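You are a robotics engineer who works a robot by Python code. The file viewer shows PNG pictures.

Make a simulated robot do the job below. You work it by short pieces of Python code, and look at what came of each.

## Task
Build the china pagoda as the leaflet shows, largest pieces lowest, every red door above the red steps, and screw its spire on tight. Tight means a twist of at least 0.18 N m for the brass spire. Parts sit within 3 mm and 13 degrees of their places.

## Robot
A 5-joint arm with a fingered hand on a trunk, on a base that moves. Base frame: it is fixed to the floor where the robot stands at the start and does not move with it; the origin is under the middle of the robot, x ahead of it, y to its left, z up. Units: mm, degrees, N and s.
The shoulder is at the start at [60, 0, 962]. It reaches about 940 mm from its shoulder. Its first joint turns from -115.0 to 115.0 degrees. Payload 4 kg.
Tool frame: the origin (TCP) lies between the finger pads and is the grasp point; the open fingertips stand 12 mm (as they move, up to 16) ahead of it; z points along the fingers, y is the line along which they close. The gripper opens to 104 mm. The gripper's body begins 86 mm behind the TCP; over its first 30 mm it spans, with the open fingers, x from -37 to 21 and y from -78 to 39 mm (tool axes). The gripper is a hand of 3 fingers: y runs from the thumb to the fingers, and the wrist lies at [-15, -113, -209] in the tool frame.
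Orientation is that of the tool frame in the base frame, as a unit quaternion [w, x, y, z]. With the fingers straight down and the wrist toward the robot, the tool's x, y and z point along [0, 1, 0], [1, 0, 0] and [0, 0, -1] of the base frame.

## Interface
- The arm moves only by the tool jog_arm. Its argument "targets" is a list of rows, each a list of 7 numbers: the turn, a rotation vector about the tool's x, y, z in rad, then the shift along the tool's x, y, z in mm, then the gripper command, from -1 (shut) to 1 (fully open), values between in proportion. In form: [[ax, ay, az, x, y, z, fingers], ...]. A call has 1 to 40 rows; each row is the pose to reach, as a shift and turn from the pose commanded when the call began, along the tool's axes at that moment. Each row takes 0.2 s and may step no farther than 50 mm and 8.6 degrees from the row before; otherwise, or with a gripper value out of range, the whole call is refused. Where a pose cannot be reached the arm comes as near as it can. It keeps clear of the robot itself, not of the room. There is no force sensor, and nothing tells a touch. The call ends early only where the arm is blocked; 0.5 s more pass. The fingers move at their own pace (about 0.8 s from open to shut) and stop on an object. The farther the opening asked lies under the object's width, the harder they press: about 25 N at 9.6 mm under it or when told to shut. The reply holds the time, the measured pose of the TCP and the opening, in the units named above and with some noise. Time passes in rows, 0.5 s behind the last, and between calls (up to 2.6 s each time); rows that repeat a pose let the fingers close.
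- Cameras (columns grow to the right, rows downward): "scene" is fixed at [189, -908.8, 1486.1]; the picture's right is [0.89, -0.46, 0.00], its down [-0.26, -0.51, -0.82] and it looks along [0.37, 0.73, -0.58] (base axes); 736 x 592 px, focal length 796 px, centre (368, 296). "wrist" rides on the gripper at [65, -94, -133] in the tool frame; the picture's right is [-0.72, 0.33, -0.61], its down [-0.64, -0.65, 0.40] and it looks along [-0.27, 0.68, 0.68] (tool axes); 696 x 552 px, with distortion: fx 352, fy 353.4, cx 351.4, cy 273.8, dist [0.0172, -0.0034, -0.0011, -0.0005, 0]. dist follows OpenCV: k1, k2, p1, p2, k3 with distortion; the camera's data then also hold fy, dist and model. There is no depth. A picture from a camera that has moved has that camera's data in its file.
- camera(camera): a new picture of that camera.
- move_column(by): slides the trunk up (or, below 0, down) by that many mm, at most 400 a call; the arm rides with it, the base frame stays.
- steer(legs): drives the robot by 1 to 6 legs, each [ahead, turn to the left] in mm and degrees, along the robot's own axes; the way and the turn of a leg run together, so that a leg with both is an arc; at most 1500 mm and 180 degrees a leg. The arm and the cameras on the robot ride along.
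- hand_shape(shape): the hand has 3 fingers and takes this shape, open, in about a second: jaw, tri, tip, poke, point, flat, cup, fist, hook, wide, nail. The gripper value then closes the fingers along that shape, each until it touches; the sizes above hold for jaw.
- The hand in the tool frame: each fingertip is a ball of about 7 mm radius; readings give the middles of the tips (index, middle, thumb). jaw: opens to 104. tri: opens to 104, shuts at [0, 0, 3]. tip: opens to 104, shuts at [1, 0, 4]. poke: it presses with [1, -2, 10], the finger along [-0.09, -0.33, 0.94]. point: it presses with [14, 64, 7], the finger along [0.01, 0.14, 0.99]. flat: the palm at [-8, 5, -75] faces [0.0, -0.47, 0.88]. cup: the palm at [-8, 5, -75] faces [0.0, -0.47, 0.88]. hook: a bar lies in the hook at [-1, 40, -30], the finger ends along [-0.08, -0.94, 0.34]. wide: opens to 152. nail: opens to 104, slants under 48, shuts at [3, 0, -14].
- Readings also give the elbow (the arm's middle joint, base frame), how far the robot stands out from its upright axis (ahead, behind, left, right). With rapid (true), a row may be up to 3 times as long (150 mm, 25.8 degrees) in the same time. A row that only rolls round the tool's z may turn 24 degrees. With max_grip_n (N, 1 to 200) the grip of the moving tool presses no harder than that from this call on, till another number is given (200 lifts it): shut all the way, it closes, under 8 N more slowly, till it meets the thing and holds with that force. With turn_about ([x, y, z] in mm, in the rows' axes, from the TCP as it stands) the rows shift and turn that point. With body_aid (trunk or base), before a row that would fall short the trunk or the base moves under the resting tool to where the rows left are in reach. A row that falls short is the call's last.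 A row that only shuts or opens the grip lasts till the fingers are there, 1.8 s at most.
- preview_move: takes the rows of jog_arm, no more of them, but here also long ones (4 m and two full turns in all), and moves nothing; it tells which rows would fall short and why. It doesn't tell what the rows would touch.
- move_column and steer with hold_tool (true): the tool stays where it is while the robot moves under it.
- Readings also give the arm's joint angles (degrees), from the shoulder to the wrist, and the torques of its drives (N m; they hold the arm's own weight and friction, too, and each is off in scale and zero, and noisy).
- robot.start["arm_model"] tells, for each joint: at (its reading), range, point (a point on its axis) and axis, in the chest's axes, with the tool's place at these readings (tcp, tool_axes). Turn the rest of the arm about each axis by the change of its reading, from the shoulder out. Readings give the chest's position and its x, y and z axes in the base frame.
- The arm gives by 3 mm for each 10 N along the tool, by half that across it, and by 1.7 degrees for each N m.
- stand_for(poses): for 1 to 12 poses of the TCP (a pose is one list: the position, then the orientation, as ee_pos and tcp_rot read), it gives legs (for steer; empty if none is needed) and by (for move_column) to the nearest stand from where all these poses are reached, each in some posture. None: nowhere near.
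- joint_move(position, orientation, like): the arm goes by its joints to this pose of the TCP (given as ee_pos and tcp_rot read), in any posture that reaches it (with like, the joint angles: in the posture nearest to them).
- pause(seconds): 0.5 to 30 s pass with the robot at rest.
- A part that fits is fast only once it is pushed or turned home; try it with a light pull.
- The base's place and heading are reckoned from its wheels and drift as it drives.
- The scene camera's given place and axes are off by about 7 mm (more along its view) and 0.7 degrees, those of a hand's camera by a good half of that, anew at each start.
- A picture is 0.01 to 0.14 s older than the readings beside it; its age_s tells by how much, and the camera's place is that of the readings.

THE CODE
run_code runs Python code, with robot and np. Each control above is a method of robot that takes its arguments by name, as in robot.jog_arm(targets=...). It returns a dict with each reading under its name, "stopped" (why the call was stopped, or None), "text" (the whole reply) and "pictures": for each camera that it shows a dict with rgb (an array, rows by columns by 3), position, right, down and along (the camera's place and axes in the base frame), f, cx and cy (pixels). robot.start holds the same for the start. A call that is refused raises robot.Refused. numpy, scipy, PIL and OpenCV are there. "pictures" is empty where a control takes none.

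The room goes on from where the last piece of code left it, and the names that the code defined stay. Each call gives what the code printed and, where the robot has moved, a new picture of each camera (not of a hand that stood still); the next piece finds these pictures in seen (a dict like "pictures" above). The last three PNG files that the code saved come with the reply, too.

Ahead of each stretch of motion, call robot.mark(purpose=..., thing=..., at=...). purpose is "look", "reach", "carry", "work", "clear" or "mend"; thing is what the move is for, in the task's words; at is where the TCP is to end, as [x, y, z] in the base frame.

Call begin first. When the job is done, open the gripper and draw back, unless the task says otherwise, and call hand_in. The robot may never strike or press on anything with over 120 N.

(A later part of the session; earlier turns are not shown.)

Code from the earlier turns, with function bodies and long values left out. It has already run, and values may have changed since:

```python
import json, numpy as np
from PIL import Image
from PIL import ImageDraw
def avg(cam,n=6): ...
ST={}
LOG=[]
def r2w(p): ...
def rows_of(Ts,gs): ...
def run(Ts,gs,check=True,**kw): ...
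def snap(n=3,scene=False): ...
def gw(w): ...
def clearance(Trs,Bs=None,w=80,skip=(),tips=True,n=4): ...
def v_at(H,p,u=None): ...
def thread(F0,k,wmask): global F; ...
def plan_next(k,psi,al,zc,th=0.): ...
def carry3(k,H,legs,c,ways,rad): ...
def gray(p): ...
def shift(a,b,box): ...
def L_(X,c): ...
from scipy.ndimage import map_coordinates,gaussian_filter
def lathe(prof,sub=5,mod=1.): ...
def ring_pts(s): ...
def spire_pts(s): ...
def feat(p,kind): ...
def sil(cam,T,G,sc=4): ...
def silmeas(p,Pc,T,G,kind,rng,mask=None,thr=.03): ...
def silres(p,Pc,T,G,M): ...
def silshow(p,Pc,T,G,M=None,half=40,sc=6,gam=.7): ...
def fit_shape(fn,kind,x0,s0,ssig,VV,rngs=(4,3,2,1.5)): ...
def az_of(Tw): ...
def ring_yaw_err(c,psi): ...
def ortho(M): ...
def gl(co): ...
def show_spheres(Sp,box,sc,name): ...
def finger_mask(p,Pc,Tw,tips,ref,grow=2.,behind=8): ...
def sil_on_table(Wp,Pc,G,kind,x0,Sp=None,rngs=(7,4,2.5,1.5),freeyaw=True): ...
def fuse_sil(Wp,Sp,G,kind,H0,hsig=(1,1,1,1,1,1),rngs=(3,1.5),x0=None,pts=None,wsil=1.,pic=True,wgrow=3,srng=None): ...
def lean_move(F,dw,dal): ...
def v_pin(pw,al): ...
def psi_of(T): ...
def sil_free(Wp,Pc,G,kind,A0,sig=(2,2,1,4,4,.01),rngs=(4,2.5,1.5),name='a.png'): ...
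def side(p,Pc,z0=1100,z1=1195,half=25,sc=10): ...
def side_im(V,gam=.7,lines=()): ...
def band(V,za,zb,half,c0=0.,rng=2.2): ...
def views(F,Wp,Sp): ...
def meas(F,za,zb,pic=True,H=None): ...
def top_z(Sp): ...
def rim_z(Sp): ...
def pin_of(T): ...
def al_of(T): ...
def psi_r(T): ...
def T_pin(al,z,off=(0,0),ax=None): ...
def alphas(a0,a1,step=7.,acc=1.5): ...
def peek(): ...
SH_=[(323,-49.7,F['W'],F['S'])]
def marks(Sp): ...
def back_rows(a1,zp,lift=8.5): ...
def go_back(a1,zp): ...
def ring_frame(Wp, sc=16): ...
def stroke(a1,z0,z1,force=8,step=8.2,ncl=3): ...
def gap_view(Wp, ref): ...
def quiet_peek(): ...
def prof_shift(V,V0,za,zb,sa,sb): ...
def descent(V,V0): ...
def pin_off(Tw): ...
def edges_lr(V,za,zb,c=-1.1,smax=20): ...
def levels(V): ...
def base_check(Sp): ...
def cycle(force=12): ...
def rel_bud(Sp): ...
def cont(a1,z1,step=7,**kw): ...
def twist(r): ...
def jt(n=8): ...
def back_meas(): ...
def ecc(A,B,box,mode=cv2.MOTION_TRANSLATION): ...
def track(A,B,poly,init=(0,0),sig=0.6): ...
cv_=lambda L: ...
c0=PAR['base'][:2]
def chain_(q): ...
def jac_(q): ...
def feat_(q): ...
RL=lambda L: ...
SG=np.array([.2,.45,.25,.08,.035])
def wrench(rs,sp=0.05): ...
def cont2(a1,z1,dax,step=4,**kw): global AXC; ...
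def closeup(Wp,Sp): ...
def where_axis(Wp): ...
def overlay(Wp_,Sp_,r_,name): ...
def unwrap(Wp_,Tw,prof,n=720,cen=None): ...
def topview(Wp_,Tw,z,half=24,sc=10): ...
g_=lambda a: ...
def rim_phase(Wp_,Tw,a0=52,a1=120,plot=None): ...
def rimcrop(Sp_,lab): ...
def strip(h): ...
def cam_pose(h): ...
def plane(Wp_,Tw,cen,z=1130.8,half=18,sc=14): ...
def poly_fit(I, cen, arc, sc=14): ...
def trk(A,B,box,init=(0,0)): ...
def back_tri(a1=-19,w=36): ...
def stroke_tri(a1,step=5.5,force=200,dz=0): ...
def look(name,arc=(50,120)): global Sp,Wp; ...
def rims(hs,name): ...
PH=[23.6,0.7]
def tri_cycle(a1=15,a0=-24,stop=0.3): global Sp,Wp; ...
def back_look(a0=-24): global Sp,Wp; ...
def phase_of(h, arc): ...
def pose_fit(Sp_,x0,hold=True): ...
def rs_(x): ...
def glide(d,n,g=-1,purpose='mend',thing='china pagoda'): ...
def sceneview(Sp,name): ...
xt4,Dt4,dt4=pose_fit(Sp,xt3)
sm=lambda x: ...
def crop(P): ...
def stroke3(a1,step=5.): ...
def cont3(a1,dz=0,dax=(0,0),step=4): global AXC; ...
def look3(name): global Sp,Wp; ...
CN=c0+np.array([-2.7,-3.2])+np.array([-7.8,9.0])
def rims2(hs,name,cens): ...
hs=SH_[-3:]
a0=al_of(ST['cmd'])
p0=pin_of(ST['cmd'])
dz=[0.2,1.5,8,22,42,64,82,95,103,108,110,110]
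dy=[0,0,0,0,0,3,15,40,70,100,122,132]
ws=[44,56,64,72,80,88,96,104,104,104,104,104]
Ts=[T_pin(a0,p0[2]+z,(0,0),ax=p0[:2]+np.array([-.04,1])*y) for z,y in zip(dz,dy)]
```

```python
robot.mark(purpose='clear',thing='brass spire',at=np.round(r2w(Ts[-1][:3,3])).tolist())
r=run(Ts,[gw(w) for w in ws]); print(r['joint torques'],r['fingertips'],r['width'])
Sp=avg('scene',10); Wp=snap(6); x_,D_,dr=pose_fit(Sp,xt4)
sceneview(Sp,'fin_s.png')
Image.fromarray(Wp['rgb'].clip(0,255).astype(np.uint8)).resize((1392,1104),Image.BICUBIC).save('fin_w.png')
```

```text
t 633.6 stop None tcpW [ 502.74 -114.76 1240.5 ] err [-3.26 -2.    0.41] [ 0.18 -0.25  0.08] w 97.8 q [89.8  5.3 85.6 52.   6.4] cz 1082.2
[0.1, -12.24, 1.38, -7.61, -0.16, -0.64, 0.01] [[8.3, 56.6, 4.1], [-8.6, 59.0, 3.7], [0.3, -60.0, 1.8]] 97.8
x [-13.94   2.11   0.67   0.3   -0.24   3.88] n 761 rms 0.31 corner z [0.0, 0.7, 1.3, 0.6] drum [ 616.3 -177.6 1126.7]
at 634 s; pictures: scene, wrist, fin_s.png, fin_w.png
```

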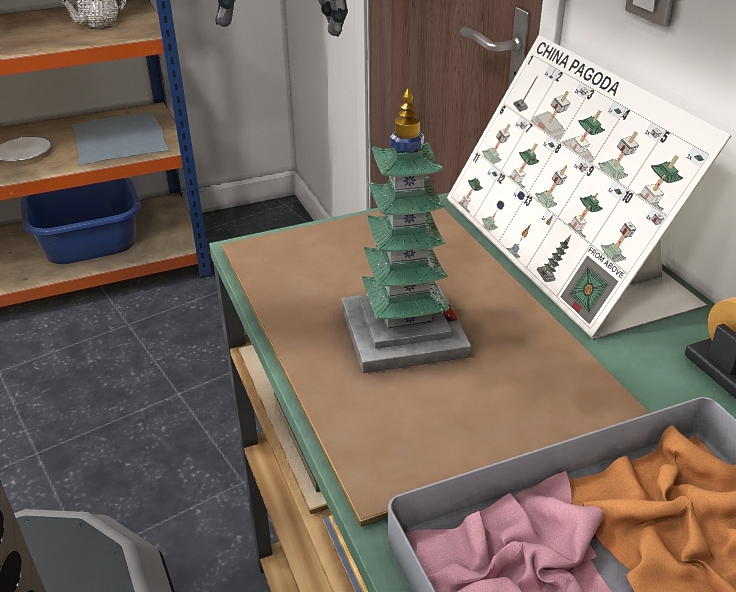

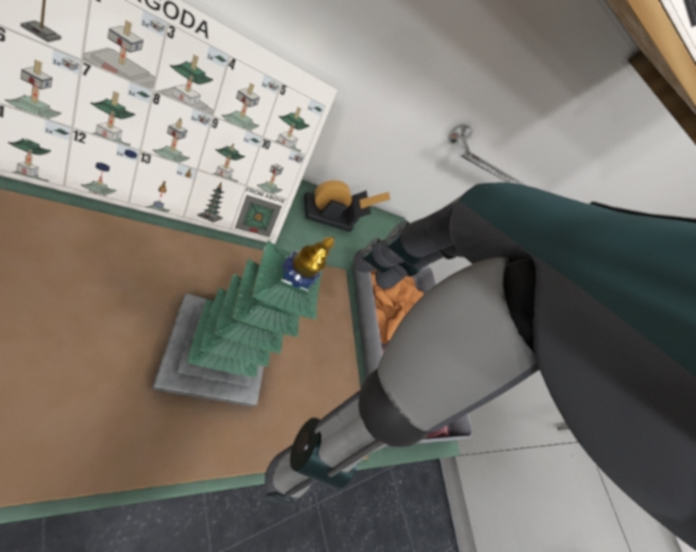

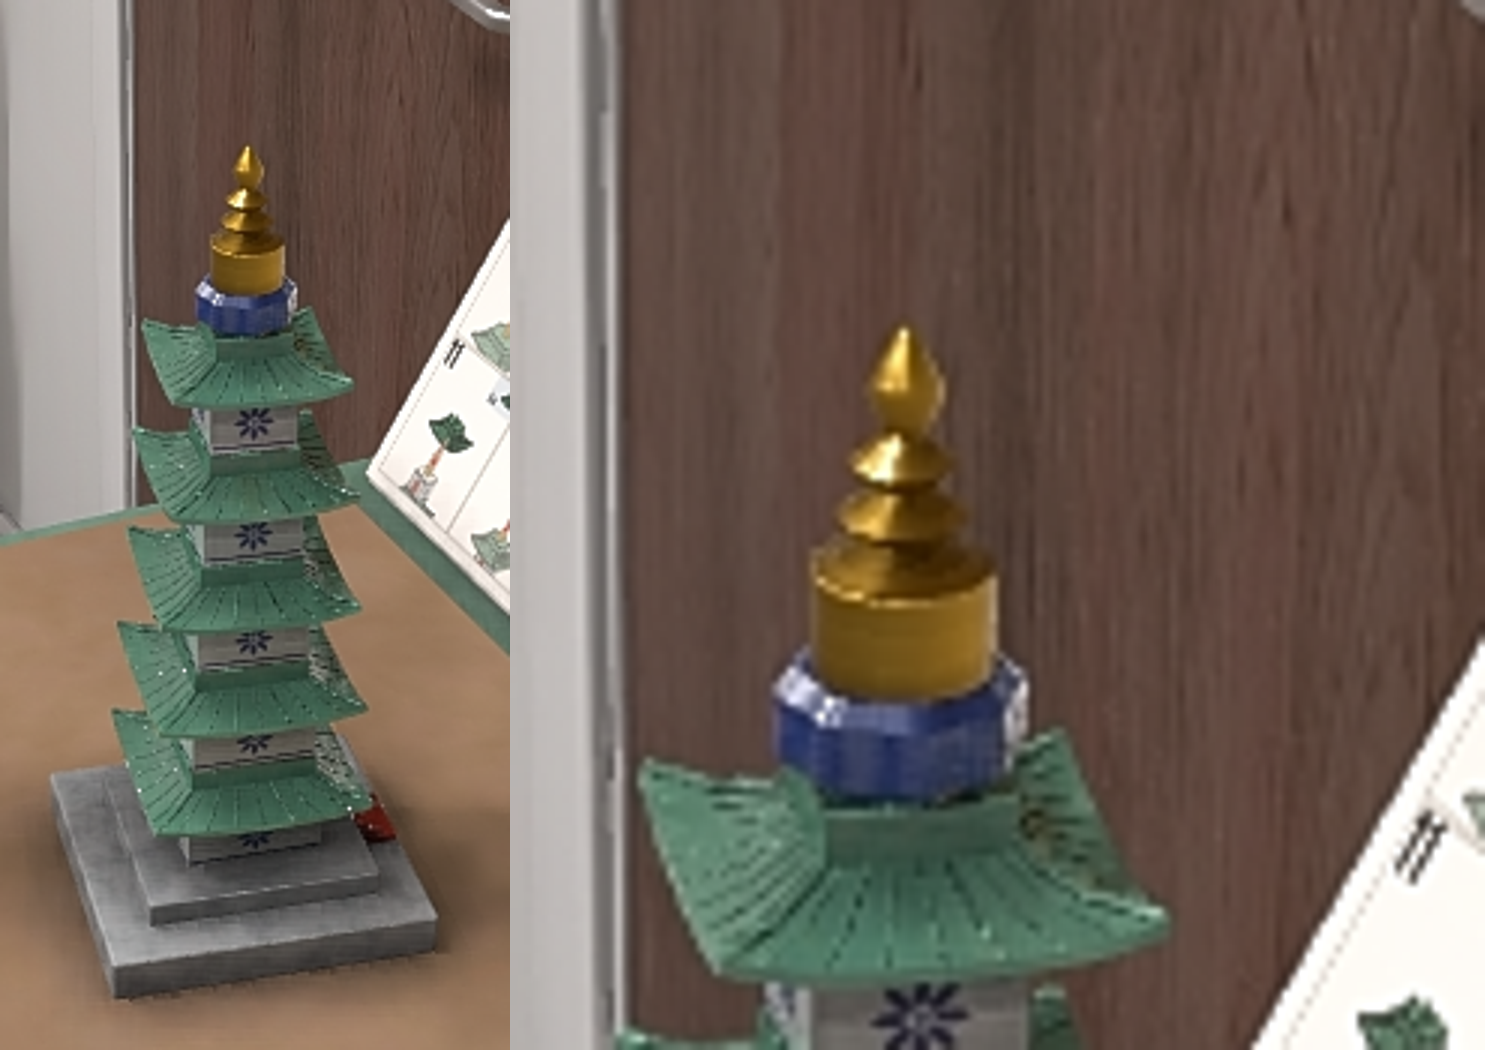

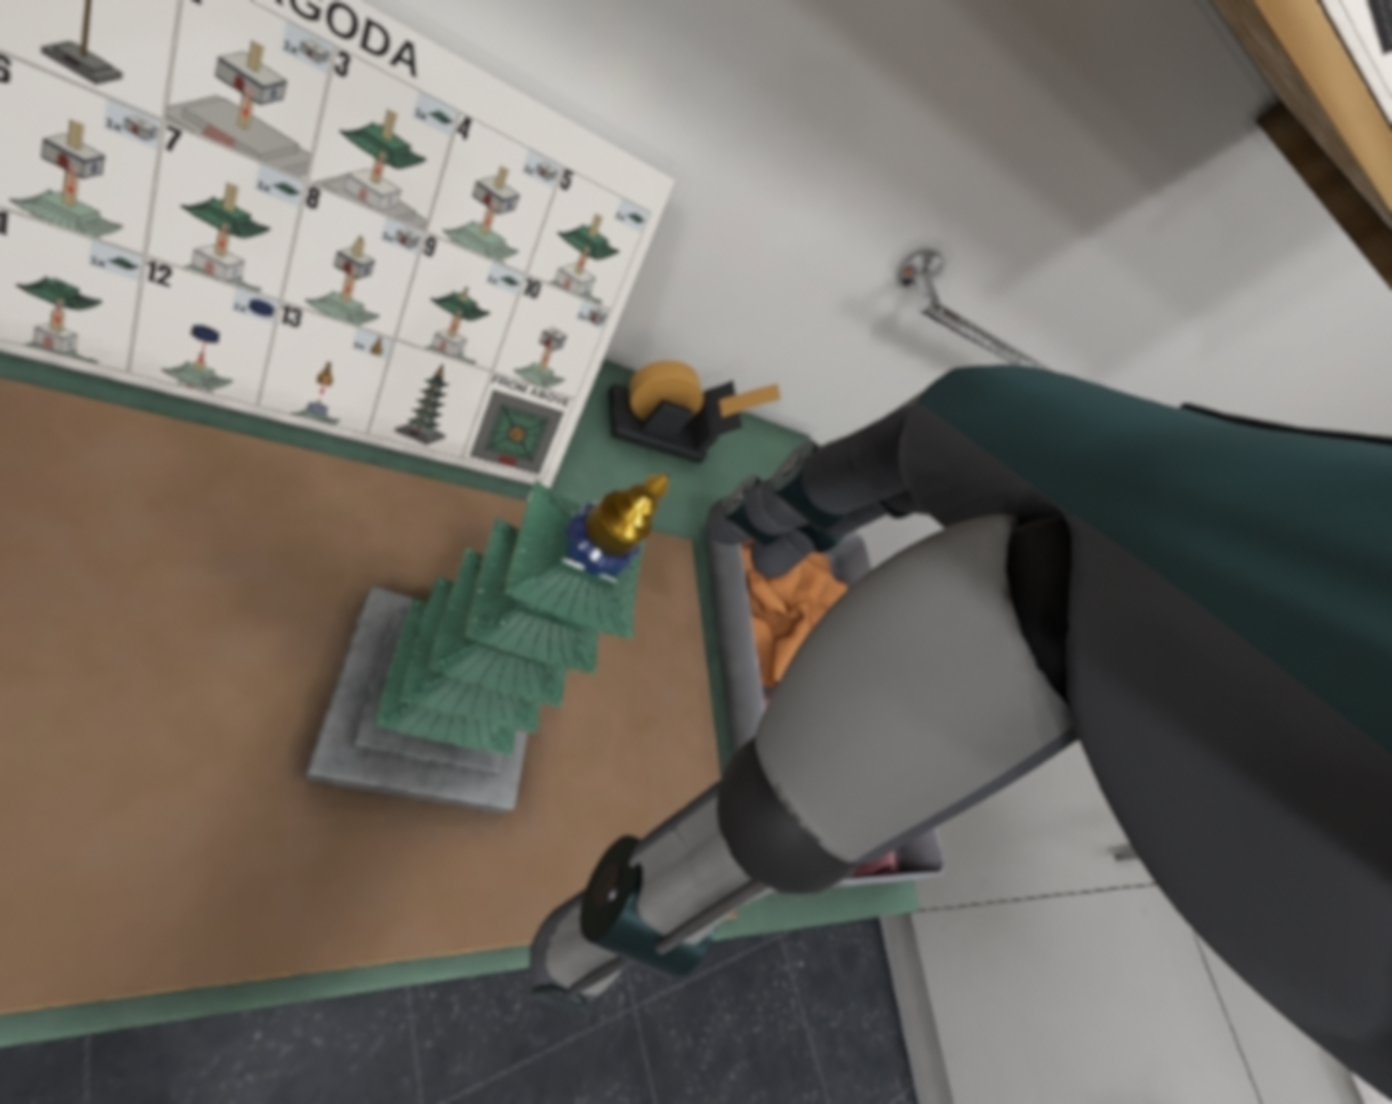

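Request:
hand_in()

```text
Handed in.
```

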